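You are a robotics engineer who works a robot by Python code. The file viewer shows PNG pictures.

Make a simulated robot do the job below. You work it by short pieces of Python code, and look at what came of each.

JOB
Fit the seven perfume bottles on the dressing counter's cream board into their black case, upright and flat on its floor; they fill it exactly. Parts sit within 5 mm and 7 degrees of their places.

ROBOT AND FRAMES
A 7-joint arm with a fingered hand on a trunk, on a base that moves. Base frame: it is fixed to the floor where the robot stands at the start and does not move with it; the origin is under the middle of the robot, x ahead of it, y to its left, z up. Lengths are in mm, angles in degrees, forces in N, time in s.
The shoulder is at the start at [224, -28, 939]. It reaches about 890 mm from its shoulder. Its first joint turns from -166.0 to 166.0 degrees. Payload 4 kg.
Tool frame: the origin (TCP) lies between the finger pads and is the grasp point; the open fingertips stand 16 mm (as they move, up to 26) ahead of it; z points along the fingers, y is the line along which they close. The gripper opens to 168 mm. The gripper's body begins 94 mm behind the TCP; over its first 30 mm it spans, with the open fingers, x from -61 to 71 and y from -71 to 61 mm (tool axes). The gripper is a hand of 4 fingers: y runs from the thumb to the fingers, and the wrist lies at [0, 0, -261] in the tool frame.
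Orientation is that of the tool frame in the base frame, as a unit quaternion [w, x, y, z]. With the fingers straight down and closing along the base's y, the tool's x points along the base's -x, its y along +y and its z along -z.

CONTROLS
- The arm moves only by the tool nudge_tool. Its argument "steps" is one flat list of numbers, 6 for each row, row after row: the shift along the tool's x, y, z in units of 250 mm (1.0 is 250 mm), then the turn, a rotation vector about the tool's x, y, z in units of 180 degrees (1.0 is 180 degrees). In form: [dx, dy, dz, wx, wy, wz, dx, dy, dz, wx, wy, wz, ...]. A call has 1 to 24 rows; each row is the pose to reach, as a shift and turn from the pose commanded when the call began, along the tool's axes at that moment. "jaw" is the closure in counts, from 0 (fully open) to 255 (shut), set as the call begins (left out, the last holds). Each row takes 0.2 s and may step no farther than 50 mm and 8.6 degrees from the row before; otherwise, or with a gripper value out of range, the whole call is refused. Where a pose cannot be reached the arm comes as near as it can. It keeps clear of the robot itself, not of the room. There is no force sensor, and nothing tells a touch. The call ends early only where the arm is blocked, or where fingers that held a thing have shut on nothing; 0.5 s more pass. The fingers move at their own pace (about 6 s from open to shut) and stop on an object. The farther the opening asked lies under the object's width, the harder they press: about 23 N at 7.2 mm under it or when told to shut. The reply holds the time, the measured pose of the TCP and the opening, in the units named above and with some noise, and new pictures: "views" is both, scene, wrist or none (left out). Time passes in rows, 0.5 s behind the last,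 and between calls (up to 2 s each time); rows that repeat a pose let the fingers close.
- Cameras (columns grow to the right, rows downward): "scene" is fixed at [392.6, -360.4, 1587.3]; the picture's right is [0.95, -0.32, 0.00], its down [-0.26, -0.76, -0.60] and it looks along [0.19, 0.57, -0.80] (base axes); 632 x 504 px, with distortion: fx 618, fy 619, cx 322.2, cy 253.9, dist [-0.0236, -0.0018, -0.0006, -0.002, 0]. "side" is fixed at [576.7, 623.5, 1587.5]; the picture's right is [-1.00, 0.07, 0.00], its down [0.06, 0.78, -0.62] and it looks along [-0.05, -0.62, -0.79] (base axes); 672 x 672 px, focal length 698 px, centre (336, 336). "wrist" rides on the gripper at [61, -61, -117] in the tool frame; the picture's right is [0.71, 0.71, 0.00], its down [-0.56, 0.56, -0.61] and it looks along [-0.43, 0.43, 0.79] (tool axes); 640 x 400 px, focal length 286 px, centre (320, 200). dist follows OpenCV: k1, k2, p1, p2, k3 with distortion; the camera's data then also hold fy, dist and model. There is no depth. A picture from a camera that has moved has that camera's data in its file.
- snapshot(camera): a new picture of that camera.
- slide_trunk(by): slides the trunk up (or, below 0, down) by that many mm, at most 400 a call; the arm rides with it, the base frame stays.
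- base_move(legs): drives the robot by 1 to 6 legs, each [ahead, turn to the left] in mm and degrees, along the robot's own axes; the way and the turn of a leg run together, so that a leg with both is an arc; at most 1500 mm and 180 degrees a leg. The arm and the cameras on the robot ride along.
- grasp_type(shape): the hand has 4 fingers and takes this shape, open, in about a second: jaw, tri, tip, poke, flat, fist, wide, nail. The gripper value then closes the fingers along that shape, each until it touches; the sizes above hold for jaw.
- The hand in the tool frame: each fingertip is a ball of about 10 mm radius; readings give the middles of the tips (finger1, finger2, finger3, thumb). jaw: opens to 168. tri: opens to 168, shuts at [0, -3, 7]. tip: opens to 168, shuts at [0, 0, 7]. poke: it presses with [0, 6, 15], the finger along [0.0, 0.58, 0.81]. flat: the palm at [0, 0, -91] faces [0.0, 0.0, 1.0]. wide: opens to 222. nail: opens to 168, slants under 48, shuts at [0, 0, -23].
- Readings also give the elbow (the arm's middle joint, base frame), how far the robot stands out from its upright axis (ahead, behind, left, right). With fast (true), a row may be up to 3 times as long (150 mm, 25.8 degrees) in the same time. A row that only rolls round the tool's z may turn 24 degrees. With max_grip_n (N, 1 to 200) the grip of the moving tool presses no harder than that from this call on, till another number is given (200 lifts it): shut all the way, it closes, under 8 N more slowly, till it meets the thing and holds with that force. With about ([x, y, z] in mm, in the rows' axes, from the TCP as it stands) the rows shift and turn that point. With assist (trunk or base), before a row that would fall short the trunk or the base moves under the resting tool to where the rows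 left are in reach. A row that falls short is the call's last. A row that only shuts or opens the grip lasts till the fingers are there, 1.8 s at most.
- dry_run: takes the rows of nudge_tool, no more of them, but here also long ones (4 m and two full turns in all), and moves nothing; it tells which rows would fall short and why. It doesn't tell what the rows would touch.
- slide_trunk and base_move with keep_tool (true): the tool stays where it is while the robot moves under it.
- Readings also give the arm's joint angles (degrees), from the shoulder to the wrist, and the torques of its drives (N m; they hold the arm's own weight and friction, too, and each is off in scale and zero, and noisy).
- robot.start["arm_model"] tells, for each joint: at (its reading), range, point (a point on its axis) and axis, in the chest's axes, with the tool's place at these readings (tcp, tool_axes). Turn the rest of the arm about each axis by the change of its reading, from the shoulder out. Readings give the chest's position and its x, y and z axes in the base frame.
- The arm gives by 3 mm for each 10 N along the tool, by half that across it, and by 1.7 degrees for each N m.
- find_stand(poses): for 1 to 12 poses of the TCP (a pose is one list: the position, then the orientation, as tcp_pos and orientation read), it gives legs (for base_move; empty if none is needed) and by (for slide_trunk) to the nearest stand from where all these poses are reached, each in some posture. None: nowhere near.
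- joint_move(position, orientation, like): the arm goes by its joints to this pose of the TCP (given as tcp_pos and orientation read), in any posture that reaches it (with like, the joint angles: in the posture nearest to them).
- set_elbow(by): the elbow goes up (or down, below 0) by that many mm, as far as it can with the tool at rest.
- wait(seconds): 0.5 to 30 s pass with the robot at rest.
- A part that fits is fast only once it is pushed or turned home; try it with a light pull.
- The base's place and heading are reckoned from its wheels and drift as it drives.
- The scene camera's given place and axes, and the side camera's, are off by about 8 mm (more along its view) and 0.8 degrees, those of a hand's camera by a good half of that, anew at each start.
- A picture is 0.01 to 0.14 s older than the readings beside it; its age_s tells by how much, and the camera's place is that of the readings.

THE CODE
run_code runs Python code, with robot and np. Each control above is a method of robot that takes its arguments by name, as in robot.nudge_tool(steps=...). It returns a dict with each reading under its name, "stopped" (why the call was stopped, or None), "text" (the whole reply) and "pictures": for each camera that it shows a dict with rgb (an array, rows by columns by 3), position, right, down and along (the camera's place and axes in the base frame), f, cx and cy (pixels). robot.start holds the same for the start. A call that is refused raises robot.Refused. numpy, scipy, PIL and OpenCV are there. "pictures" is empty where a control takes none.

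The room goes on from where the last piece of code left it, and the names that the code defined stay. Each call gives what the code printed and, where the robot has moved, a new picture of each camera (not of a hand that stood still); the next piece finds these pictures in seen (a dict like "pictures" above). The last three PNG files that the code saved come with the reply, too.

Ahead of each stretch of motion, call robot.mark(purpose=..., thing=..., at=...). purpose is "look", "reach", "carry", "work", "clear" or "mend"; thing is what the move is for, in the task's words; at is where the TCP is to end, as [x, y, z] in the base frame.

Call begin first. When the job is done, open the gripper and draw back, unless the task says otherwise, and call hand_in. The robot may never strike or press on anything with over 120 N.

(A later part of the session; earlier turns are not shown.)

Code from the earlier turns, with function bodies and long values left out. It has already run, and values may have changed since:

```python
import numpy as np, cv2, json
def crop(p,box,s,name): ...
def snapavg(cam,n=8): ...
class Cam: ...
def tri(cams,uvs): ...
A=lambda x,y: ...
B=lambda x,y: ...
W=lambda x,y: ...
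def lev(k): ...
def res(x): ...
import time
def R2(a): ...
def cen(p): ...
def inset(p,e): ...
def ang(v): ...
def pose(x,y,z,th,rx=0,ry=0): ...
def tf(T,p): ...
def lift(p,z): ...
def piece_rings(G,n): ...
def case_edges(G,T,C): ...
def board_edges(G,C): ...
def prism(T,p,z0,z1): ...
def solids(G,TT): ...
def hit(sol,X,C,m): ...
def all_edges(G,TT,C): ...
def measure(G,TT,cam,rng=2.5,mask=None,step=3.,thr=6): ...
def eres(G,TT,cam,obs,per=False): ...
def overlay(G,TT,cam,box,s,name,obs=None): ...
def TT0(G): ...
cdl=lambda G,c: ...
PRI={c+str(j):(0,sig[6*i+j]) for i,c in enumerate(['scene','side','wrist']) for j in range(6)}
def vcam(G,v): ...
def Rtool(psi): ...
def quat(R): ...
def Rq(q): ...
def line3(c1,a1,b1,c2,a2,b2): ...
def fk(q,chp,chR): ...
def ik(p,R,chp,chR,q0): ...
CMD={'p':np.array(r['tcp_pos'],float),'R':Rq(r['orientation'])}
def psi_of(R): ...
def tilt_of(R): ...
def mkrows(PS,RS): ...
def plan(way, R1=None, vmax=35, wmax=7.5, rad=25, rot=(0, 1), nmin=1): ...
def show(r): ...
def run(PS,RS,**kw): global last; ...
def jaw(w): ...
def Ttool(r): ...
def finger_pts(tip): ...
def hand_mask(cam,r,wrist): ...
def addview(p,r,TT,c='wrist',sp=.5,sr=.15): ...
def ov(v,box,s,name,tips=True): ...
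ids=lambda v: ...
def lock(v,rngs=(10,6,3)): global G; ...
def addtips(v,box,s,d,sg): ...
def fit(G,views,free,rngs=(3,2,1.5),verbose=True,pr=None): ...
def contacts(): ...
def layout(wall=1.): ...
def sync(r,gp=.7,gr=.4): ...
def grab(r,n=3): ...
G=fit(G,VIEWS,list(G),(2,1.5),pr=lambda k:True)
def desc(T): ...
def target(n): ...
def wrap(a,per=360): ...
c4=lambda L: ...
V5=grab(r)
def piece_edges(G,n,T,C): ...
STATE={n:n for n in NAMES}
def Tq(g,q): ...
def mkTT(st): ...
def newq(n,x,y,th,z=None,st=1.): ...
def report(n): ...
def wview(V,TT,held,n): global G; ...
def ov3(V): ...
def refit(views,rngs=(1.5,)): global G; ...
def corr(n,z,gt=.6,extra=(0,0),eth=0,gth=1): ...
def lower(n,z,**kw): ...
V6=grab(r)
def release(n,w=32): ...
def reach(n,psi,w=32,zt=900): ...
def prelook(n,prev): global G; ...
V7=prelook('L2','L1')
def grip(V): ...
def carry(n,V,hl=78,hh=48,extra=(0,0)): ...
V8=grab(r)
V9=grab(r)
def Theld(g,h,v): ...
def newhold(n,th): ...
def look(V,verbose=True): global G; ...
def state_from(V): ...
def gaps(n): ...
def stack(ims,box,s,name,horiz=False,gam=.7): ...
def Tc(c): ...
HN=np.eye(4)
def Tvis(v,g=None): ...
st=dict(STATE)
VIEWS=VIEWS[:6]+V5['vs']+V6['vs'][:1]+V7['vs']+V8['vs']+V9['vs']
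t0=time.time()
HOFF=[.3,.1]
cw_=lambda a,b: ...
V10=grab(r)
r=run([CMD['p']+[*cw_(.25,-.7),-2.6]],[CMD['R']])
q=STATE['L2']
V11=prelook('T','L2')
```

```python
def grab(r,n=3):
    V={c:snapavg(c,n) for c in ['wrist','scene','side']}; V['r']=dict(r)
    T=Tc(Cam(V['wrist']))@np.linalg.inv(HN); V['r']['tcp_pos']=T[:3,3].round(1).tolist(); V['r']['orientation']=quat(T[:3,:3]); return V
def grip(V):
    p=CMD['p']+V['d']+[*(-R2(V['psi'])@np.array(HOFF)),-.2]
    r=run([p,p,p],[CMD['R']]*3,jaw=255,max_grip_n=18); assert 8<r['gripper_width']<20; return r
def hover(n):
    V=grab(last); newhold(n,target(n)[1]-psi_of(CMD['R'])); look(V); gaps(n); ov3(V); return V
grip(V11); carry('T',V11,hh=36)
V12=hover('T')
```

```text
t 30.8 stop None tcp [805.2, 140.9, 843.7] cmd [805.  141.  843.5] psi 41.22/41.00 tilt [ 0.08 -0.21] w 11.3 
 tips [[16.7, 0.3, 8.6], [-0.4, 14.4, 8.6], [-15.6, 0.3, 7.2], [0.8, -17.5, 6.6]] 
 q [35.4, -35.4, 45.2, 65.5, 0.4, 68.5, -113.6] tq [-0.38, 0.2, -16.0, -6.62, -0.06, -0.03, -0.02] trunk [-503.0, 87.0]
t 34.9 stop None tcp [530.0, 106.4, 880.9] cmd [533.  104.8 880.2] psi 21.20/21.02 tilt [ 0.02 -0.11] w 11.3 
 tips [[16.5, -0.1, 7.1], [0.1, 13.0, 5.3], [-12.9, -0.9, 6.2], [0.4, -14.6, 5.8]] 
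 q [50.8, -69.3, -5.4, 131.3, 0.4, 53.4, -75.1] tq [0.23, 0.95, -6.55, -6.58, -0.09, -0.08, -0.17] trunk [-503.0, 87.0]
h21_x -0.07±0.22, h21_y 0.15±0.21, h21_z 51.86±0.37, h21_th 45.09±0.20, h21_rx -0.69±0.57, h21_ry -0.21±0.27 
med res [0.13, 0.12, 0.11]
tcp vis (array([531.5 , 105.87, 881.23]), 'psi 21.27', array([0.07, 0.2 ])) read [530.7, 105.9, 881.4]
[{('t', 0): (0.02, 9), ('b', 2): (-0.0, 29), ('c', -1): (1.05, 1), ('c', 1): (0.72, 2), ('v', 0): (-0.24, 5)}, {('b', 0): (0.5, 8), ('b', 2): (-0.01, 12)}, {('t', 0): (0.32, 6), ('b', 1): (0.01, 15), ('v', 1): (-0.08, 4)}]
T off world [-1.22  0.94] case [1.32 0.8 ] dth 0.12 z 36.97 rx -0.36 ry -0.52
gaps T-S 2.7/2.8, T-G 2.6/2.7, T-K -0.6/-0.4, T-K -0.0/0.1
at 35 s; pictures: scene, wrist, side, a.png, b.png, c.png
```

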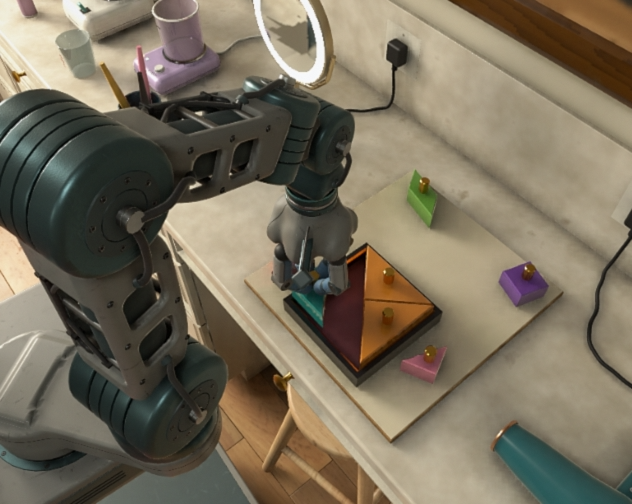

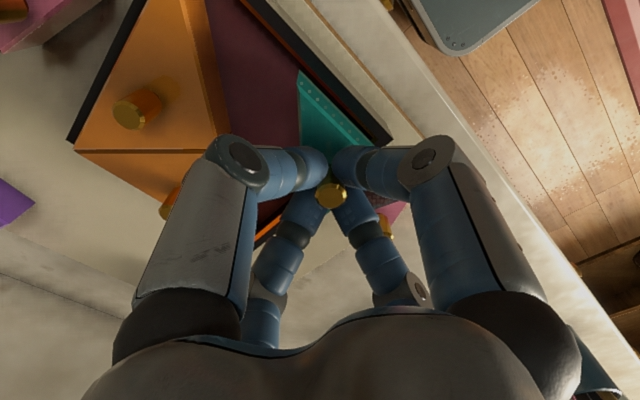

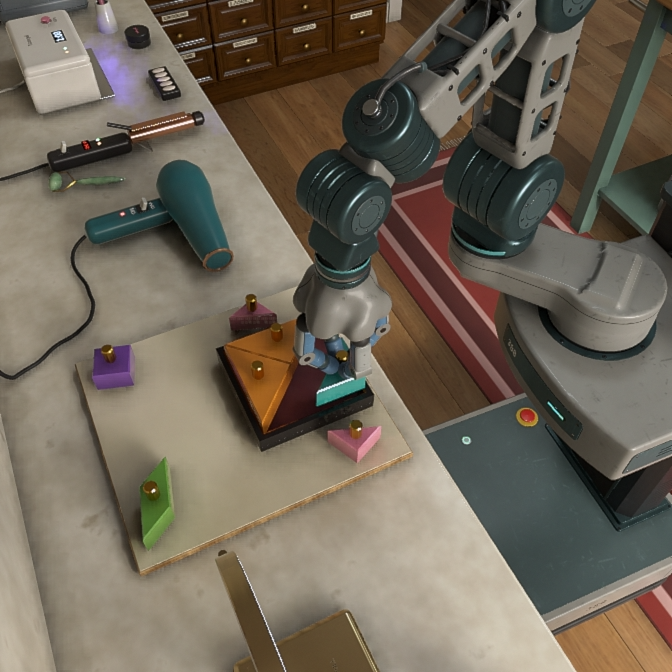

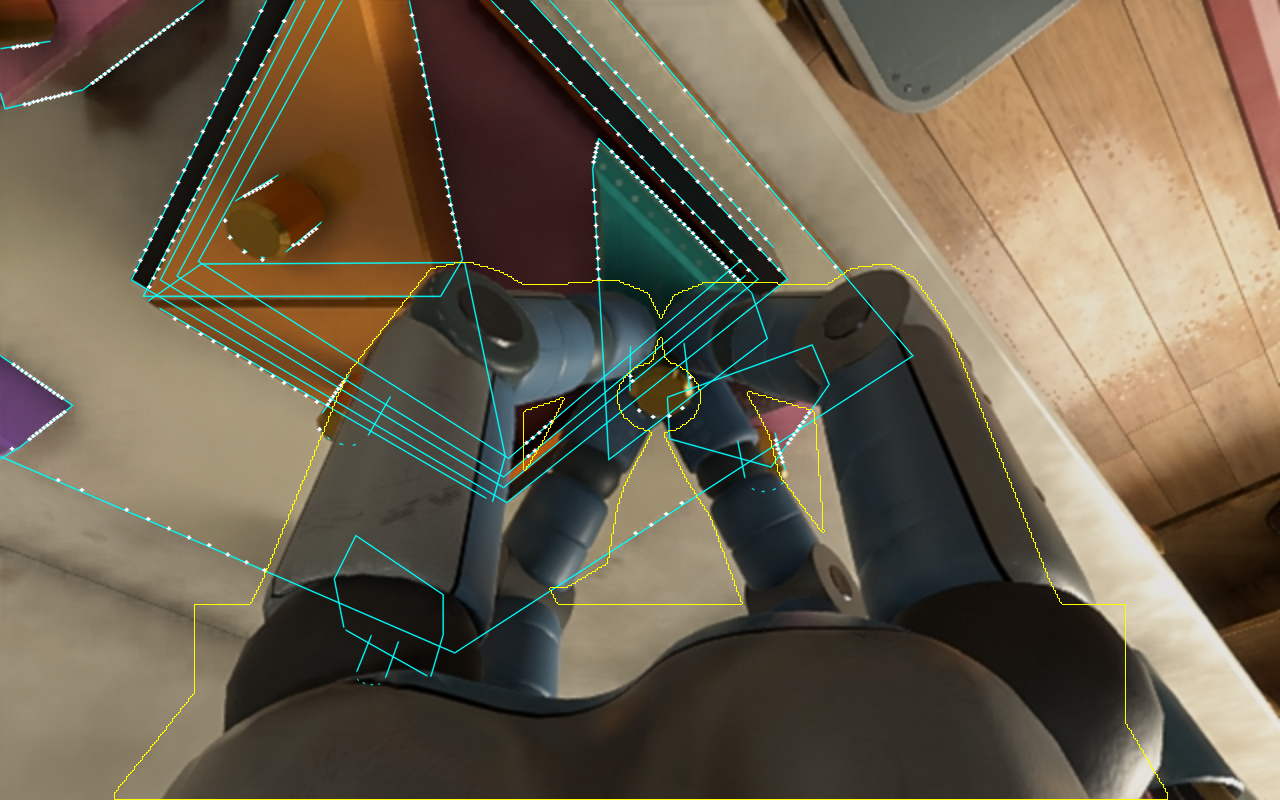

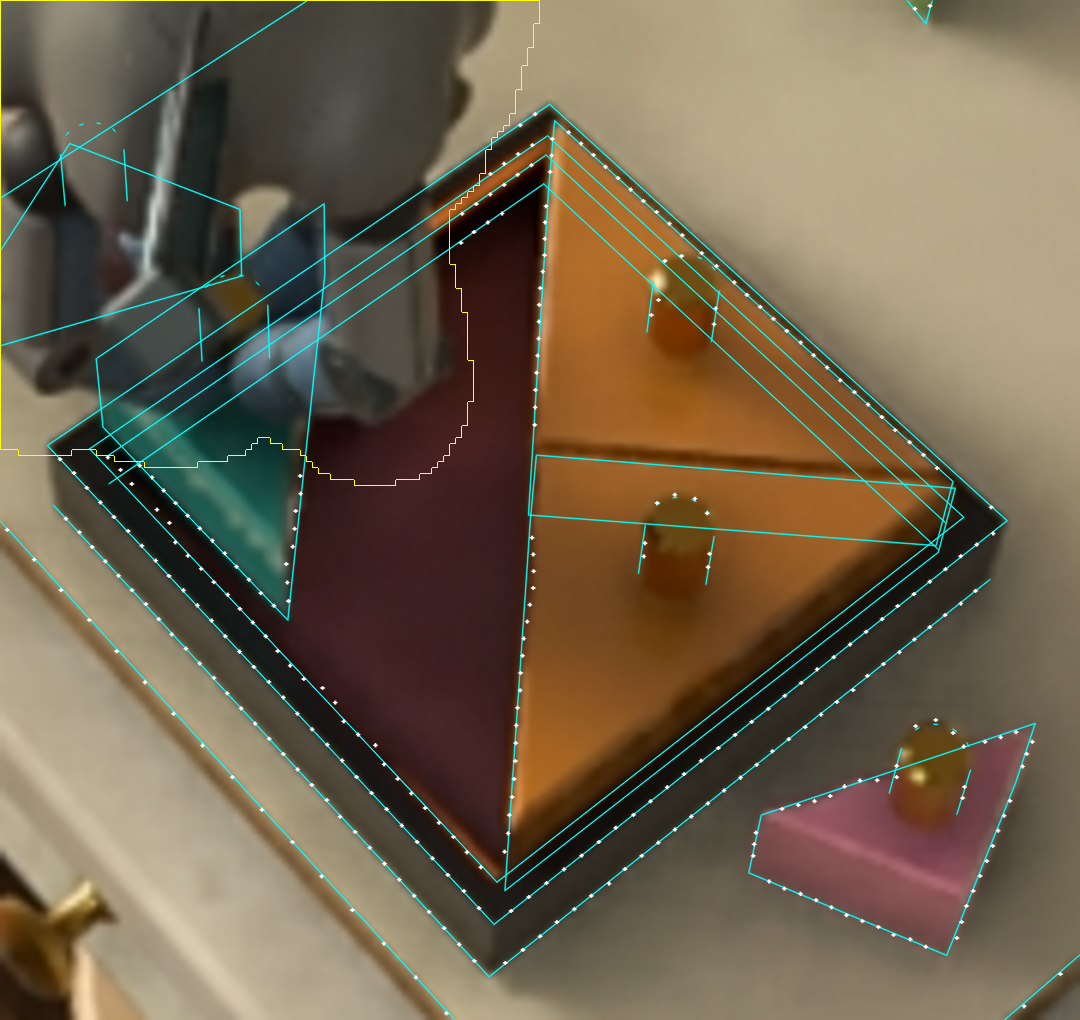

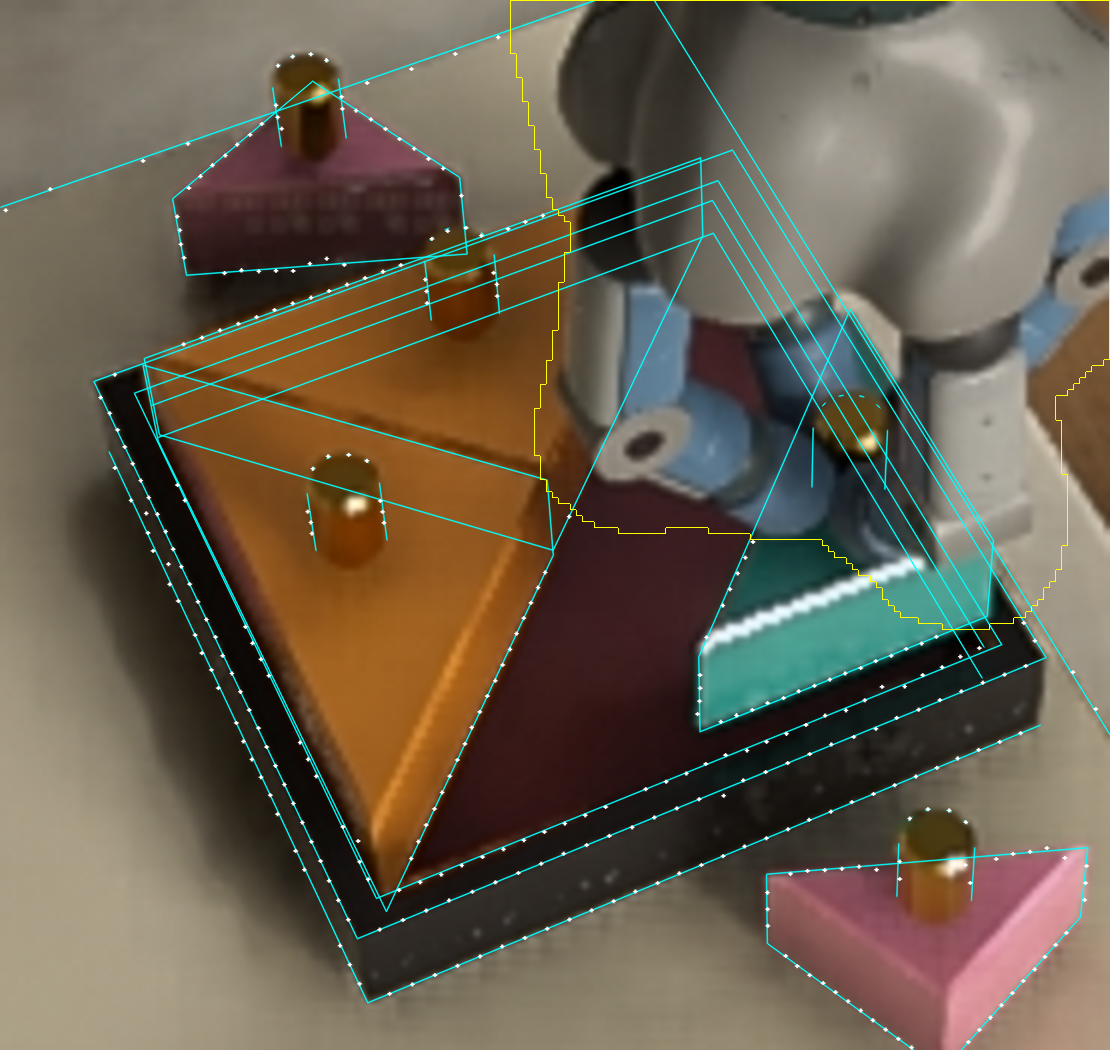

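```python
r=lower('T',G['hf']+1.8,gt=.6,extra=cw_(.2,.2))
V13=grab(r); look(V13); gaps('T'); stack([V13['side']],(205,290,385,460),6,'a.png')
```

```text
t 36.6 stop None tcp [534.0, 105.2, 856.4] cmd [534.2 103.8 856.9] psi 20.73/20.90 tilt [-0.25  0.07] w 11.3 
 tips [[15.0, -0.6, 6.7], [0.1, 13.0, 5.3], [-12.9, -0.9, 6.2], [0.4, -14.6, 5.8]] 
 q [50.7, -68.5, -1.8, 133.1, 0.2, 48.1, -75.3] tq [0.07, -0.17, -7.38, -5.46, 0.08, -0.1, -0.04] trunk [-503.0, 87.0]
h21_x -0.08±0.19, h21_y 0.12±0.19, h21_z 51.73±0.33, h21_th 45.12±0.17, h21_rx -0.65±0.49, h21_ry -0.17±0.23 
med res [0.13, 0.12, 0.11, 0.15, 0.12, 0.1]
tcp vis (array([535.12, 104.43, 856.6 ]), 'psi 20.75', array([-0.01,  0.26])) read [535.4, 104.2, 856.9]
[{('t', 0): (0.01, 9), ('c', -1): (0.52, 2), ('c', 1): (1.02, 2), ('v', 0): (-0.25, 5)}, {('b', 0): (0.75, 7)}, {('t', 0): (-0.12, 6), ('v', 1): (-0.02, 2)}]
T off world [ 2.29 -0.46] case [-1.26 -1.97] dth -0.37 z 12.48 rx -0.28 ry -0.38
gaps T-S -1.1/-1.4, T-G -0.8/-1.1, T-K 2.4/1.9, T-K 2.9/2.5
at 37 s; pictures: scene, wrist, side, a.png
```

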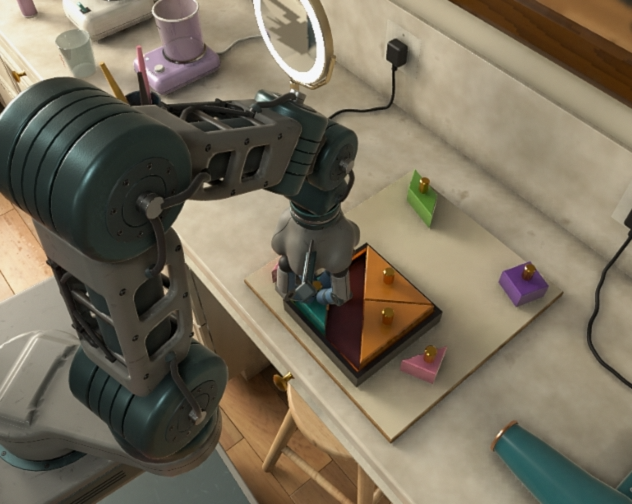

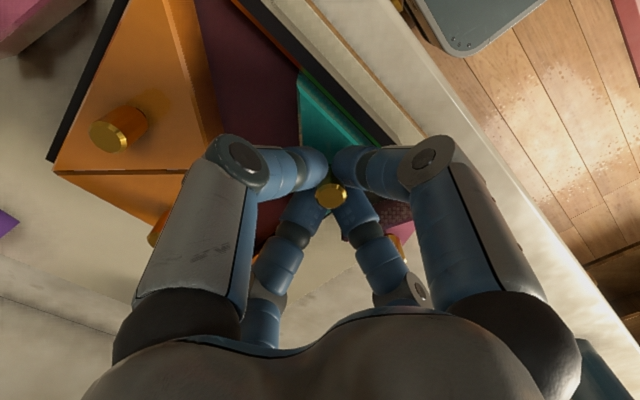

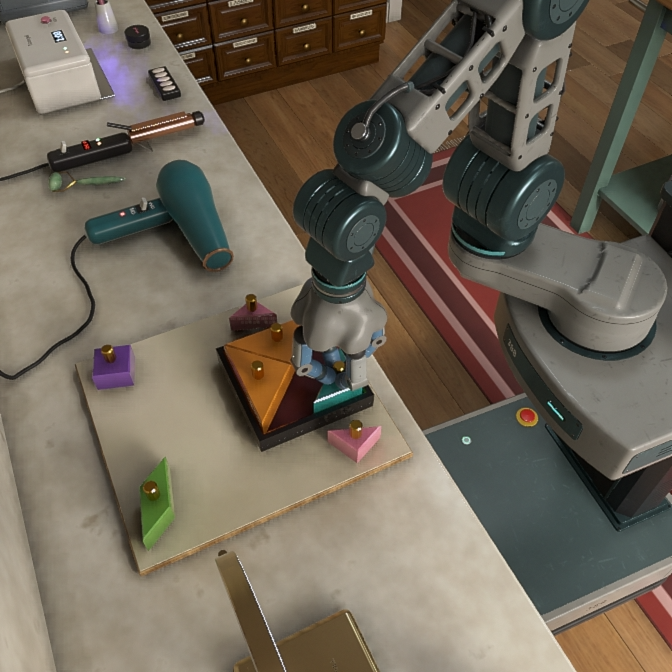

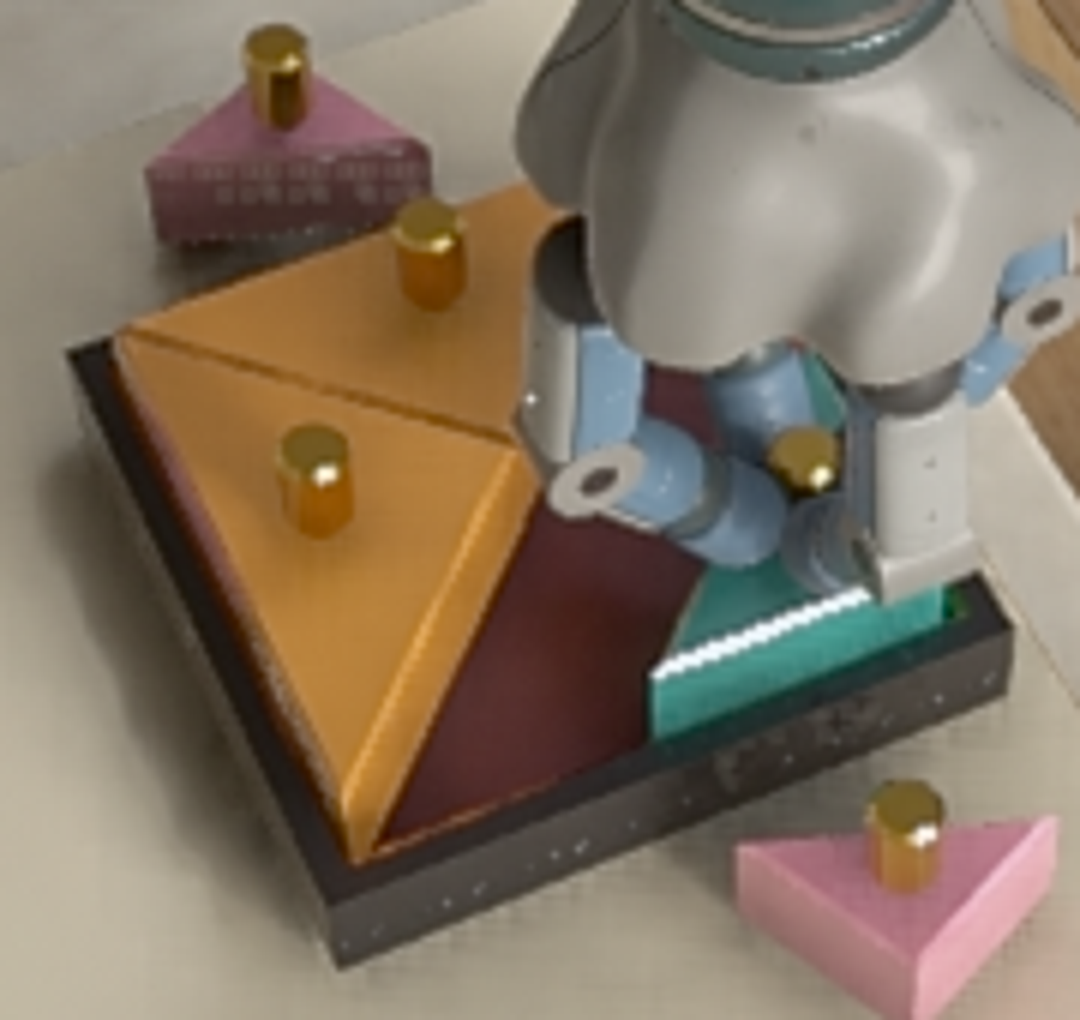

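```python
r=lower('T',G['hf']+.8,gt=0,extra=cw_(.5,.5))
V14=grab(r); look(V14); gaps('T'); stack([V14['side']],(205,290,385,460),6,'a.png')
```

```text
t 37.3 stop None tcp [530.4, 106.6, 854.8] cmd [531.3 104.5 857.1] psi 21.32/21.27 tilt [-0.11 -0.02] w 11.4 
 tips [[15.0, -0.6, 6.7], [0.1, 13.0, 5.3], [-12.9, -0.9, 6.2], [0.4, -14.6, 5.8]] 
 q [50.6, -68.9, -2.1, 133.5, 0.3, 48.0, -75.2] tq [-0.37, -0.29, -7.07, -5.5, -0.16, -0.09, -0.04] trunk [-503.0, 87.0]
h21_x -0.09±0.18, h21_y 0.09±0.18, h21_z 51.69±0.32, h21_th 45.10±0.15, h21_rx -0.66±0.46, h21_ry -0.19±0.21 
med res [0.13, 0.12, 0.11, 0.15, 0.12, 0.1, 0.14, 0.12, 0.12]
tcp vis (array([532.57, 105.45, 856.36]), 'psi 21.20', array([-0.12,  0.27])) read [532.2, 105.5, 857.7]
[{('t', 0): (-0.12, 9), ('c', -1): (0.51, 2), ('c', 1): (1.02, 2), ('v', 0): (-0.25, 3)}, {('b', 0): (0.87, 5)}, {('t', 0): (-0.24, 6), ('v', 1): (0.24, 1)}]
T off world [-0.33  0.52] case [0.61 0.12] dth 0.07 z 12.27 rx -0.28 ry -0.30
gaps T-S 1.7/1.7, T-G 1.6/1.7, T-K 0.2/0.2, T-K 0.7/0.8
at 37 s; pictures: scene, wrist, side, a.png
```

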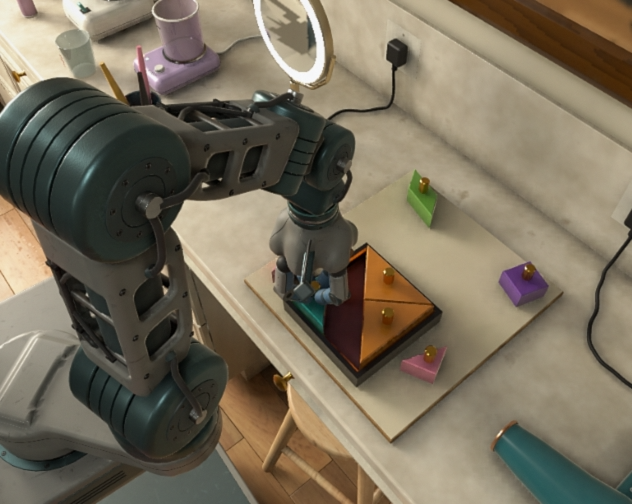

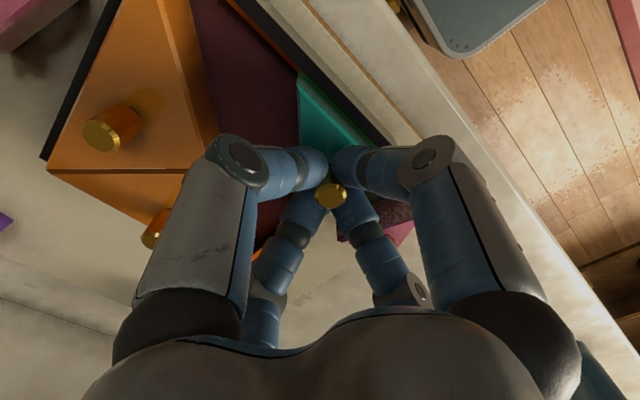

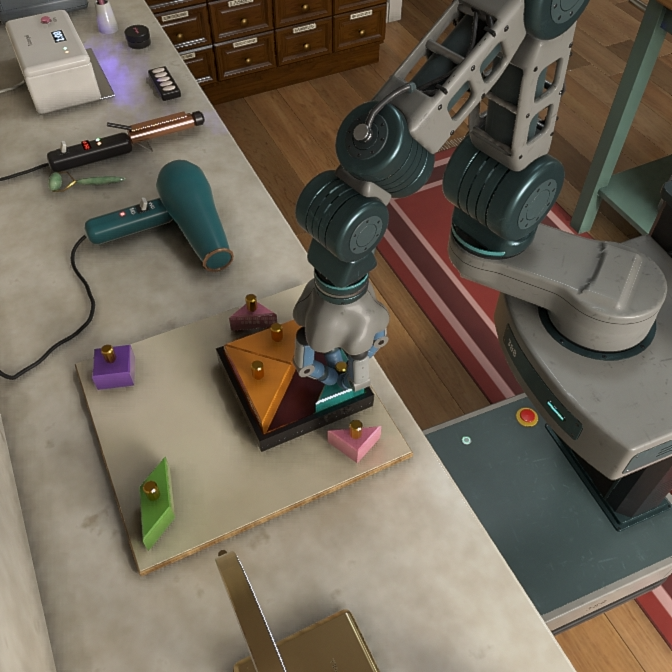

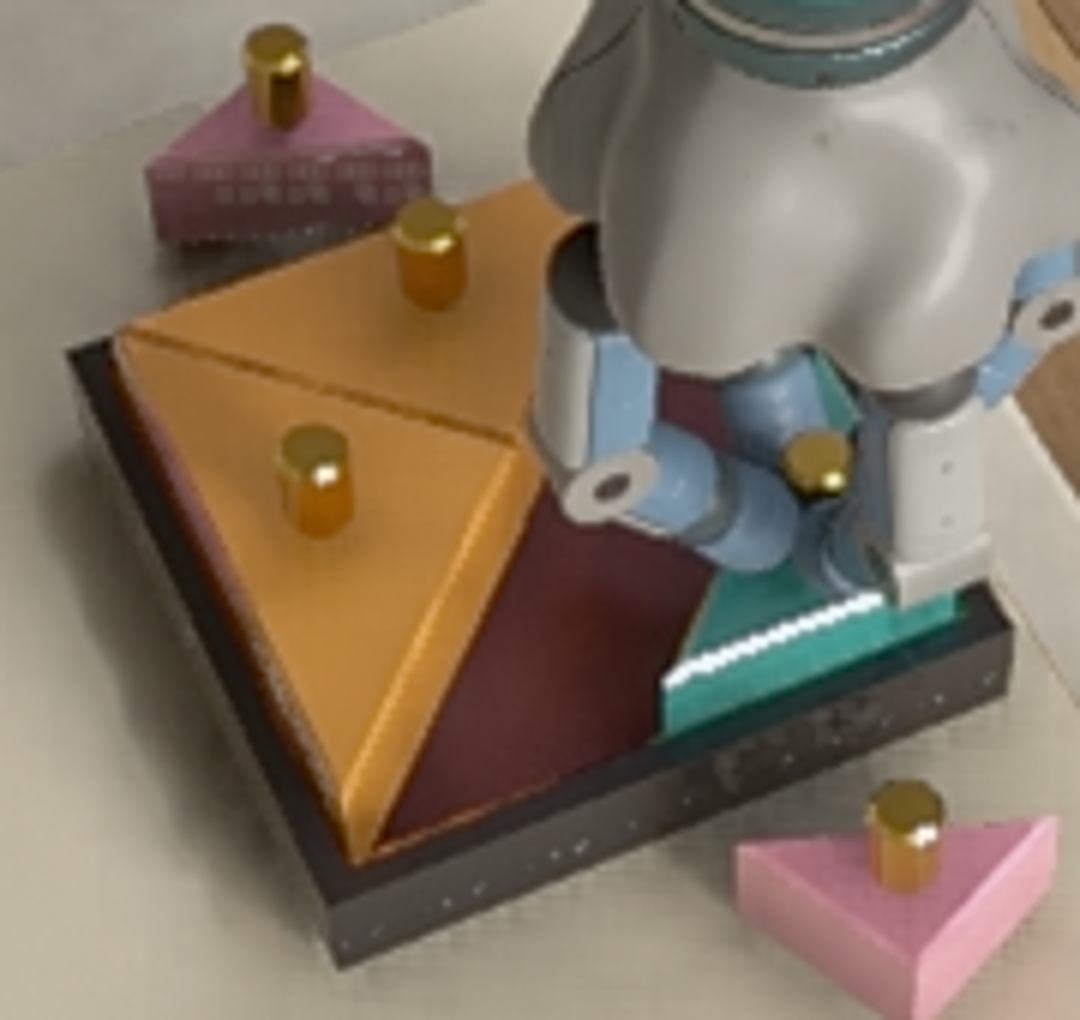

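```python
def setdown(n,dc=(0,0),dth=0,w=32):
    q=STATE[n]; d=cw_(*dc); Rz=np.eye(3);Rz[:2,:2]=R2(dth)
    run([CMD['p']+[*d,G['hf']-.3-G[q+'z']]],[Rz@CMD['R']]); G[q+'x']+=d[0];G[q+'y']+=d[1];G[q+'th']+=dth
    release(n,w)
setdown('T',(.1,.6))
reach('G',9)
V15=prelook('G','T'); gaps(None); ov3(V15)
```

```text
t 38.0 stop None tcp [531.6, 106.4, 855.8] cmd [530.7 104.4 856.4] psi 21.20/21.27 tilt [0. 0.] w 11.3 
 tips [[15.0, -0.6, 6.7], [0.1, 13.0, 5.3], [-12.9, -0.9, 6.2], [0.4, -14.6, 5.8]] 
 q [50.6, -69.1, -2.4, 133.8, 0.4, 48.0, -75.1] tq [-0.52, -0.54, -6.98, -5.27, -0.5, 0.2, -0.1] trunk [-503.0, 87.0]
t 39.3 stop None tcp [530.6, 106.7, 855.9] cmd [530.7 104.4 856.4] psi 21.32/21.27 tilt [-0.02  0.11] w 33.3 
 tips [[25.8, -0.4, 7.6], [-0.1, 25.8, 6.1], [-25.9, 0.1, 6.0], [0.3, -26.0, 6.2]] 
 q [50.6, -69.1, -2.4, 133.7, 0.2, 48.1, -75.0] tq [0.27, 0.54, -6.43, -5.6, 0.01, -0.01, -0.08] trunk [-503.0, 87.0]
t 42.6 stop None tcp [764.5, 251.0, 843.1] cmd [763.  248.6 844.4] psi 9.18/9.00 tilt [-0.1  -0.24] w 33.2 
 tips [[25.8, -0.4, 7.6], [-0.1, 25.8, 6.1], [-25.9, 0.1, 6.0], [0.3, -26.0, 6.2]] 
 q [26.4, -37.6, 43.2, 69.1, 0.6, 67.2, -70.6] tq [0.36, -0.12, -16.35, -6.44, -0.02, -0.1, -0.06] trunk [-503.0, 87.0]
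q3L1_x 638.43±0.13, q3L1_y 94.85±0.25, q3L1_th 111.39±0.19, q20L2_x 612.16±0.18, q20L2_y 33.53±0.23, q20L2_th 21.13±0.21, q25T_x 531.70±0.15, q25T_y 105.13±0.27, q25T_th 66.21±0.29 
med res [0.15, 0.12, 0.12]
L1 off world [ 0.83 -0.1 ] case [-0.39 -0.74] dth 0.15
L2 off world [ 1.25 -0.78] case [-1.18 -0.88] dth -0.11
T off world [-1.3   0.34] case [0.78 1.09] dth -0.03
to cap [-2.64  0.49 -1.3 ] (array([765.6 , 248.13, 845.7 ]), 'psi 9.26', array([-0.12, -0.27]))
gaps L1-K -0.2/0.1, L1-S 1.9/2.1, L1-P2 1.8/1.9, L1-L2 1.3/1.8, L2-K -0.3/-0.6, L2-G 2.6/2.5, L2-P1 2.7/2.6, T-S 2.5/2.5, T-G 2.5/2.5, T-K 0.1/0.0, T-K -0.3/-0.3, S-P1 1.2/1.2, S-P2 1.2/1.2, G-K 0.8/0.8, G-P1 1.1/1.1, P2-K 0.8/0.8
at 43 s; pictures: scene, wrist, side, a.png, b.png, c.png
```

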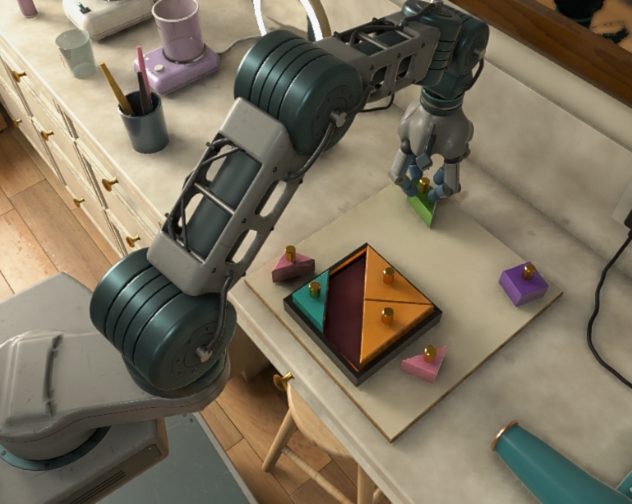

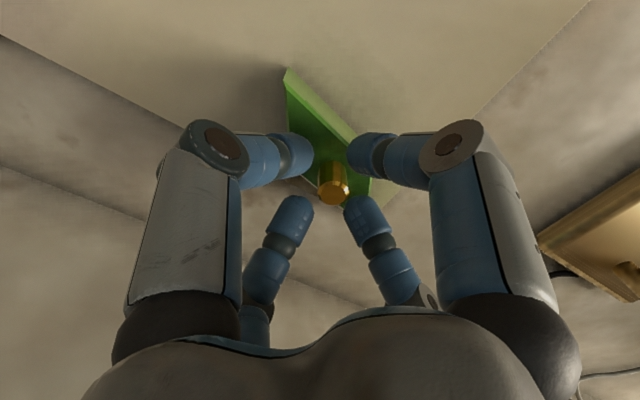

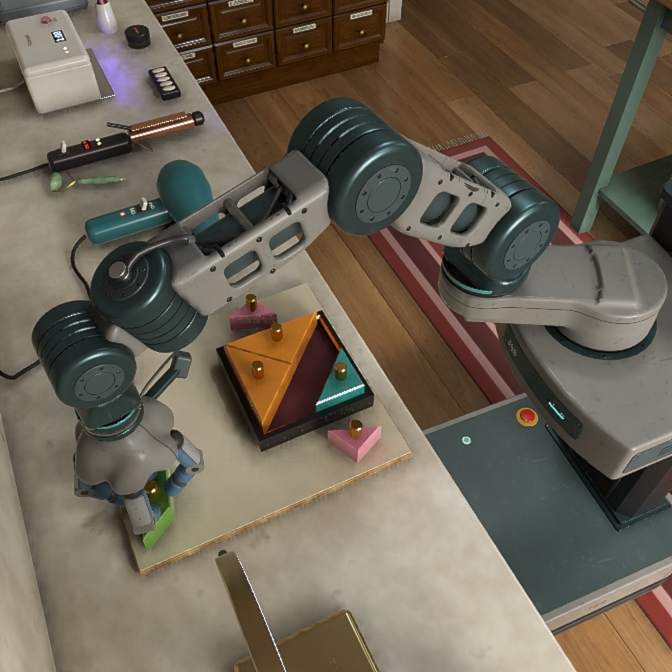

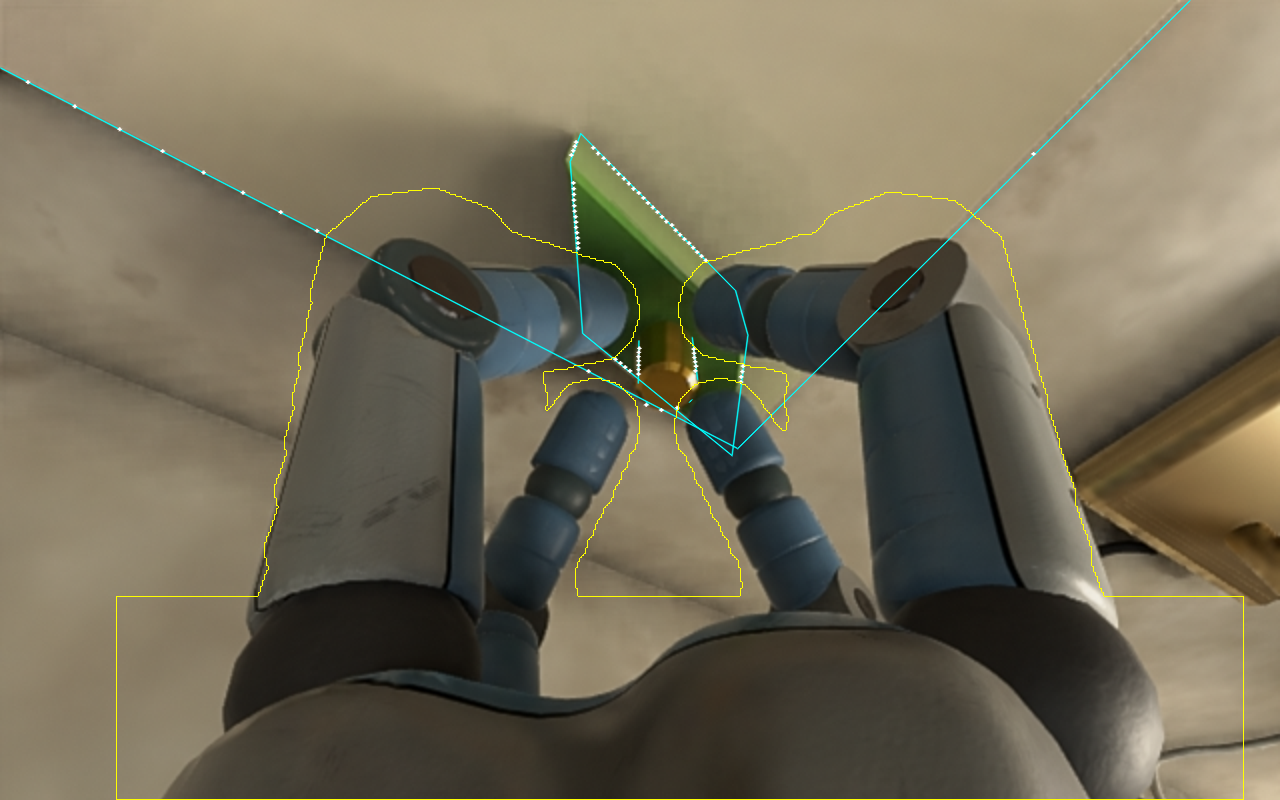

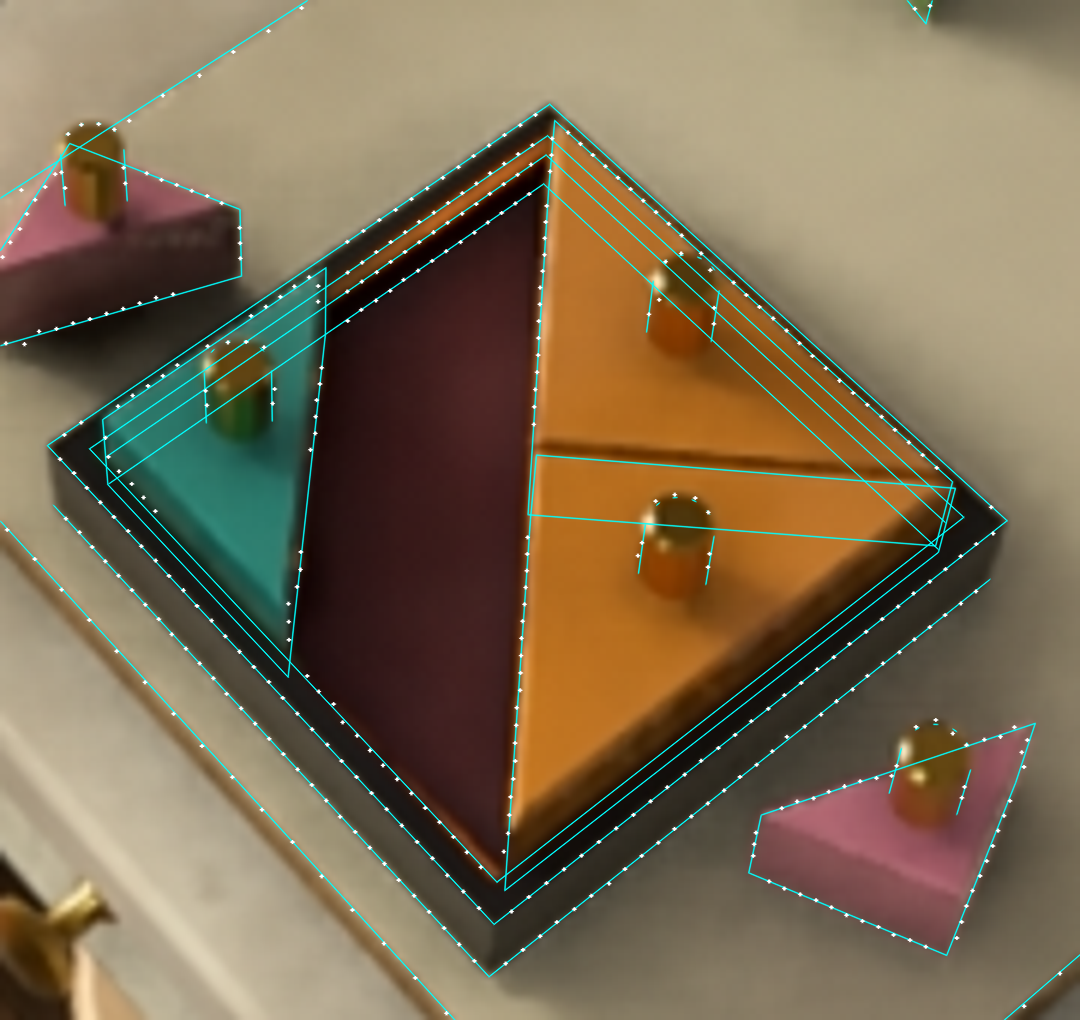

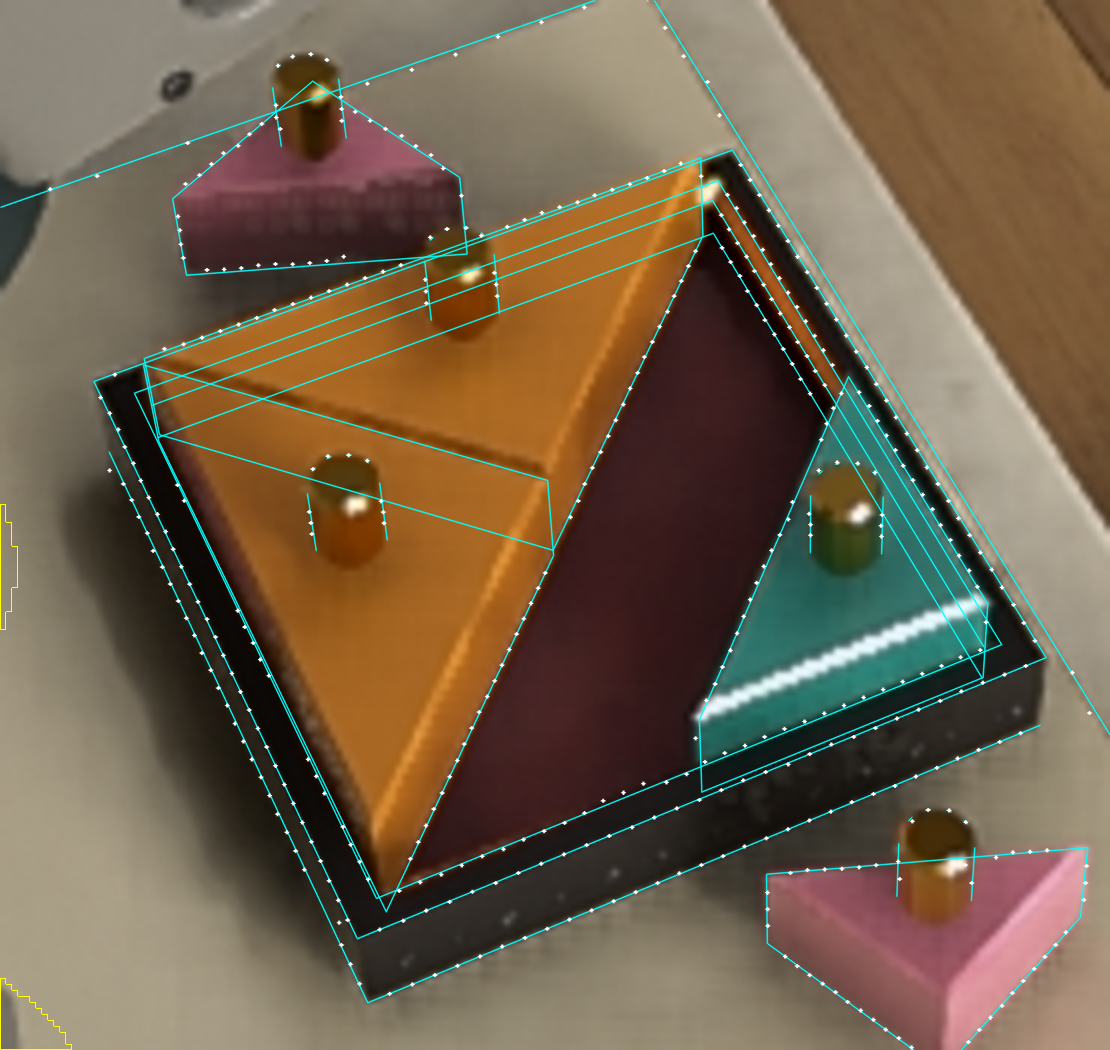

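```python
HOFF=[.2,.1]
grip(V15); carry('G',V15,hh=48)
V16=hover('G')
```

```text
t 43.7 stop None tcp [760.4, 250.7, 842.5] cmd [760.1 249.  842.9] psi 9.18/9.00 tilt [-0.1  -0.24] w 14.6 
 tips [[15.9, 0.1, 6.8], [-0.2, 16.3, 6.2], [-16.8, 0.6, 7.2], [0.1, -18.1, 7.3]] 
 q [26.7, -38.3, 42.6, 70.2, 0.6, 66.6, -70.2] tq [-0.5, 0.32, -15.93, -7.0, -0.08, -0.17, -0.06] trunk [-503.0, 87.0]
t 48.0 stop None tcp [547.8, 44.0, 891.7] cmd [551.   42.4 892.2] psi 21.09/21.19 tilt [-0.04  0.23] w 14.4 
 tips [[12.3, -0.3, 6.6], [-0.2, 13.5, 6.3], [-14.2, -0.3, 5.8], [-0.1, -16.2, 6.3]] 
 q [55.9, -61.5, -7.5, 131.3, -0.3, 55.5, -87.2] tq [-0.01, 1.07, -6.08, -6.94, 0.04, -0.11, -0.12] trunk [-503.0, 87.0]
h26_x 1.19±0.21, h26_y -0.79±0.23, h26_z 51.20±0.41, h26_th -89.97±0.20, h26_rx -0.88±0.53, h26_ry -0.68±0.30 
med res [0.13, 0.11, 0.1]
tcp vis (array([547.34,  42.92, 892.12]), 'psi 20.99', array([-0.13,  0.18])) read [548.4, 42.7, 892.0]
[{('b', 0): (0.01, 29), ('t', 1): (-0.16, 18), ('c', -1): (-0.11, 3), ('c', 1): (-0.04, 1), ('v', 1): (-0.07, 5)}, {('b', 0): (-0.16, 8), ('b', 1): (-0.03, 8)}, {('b', 2): (-0.05, 14), ('b', 3): (-0.18, 9)}]
G off world [-1.6 -0.1] case [0.49 1.52] dth -0.22 z 48.53 rx -0.40 ry -0.82
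gaps L2-G 4.0/4.1, T-G 1.1/1.3, G-K -0.6/-0.9, G-P1 2.7/2.4
at 48 s; pictures: scene, wrist, side, a.png, b.png, c.png
```

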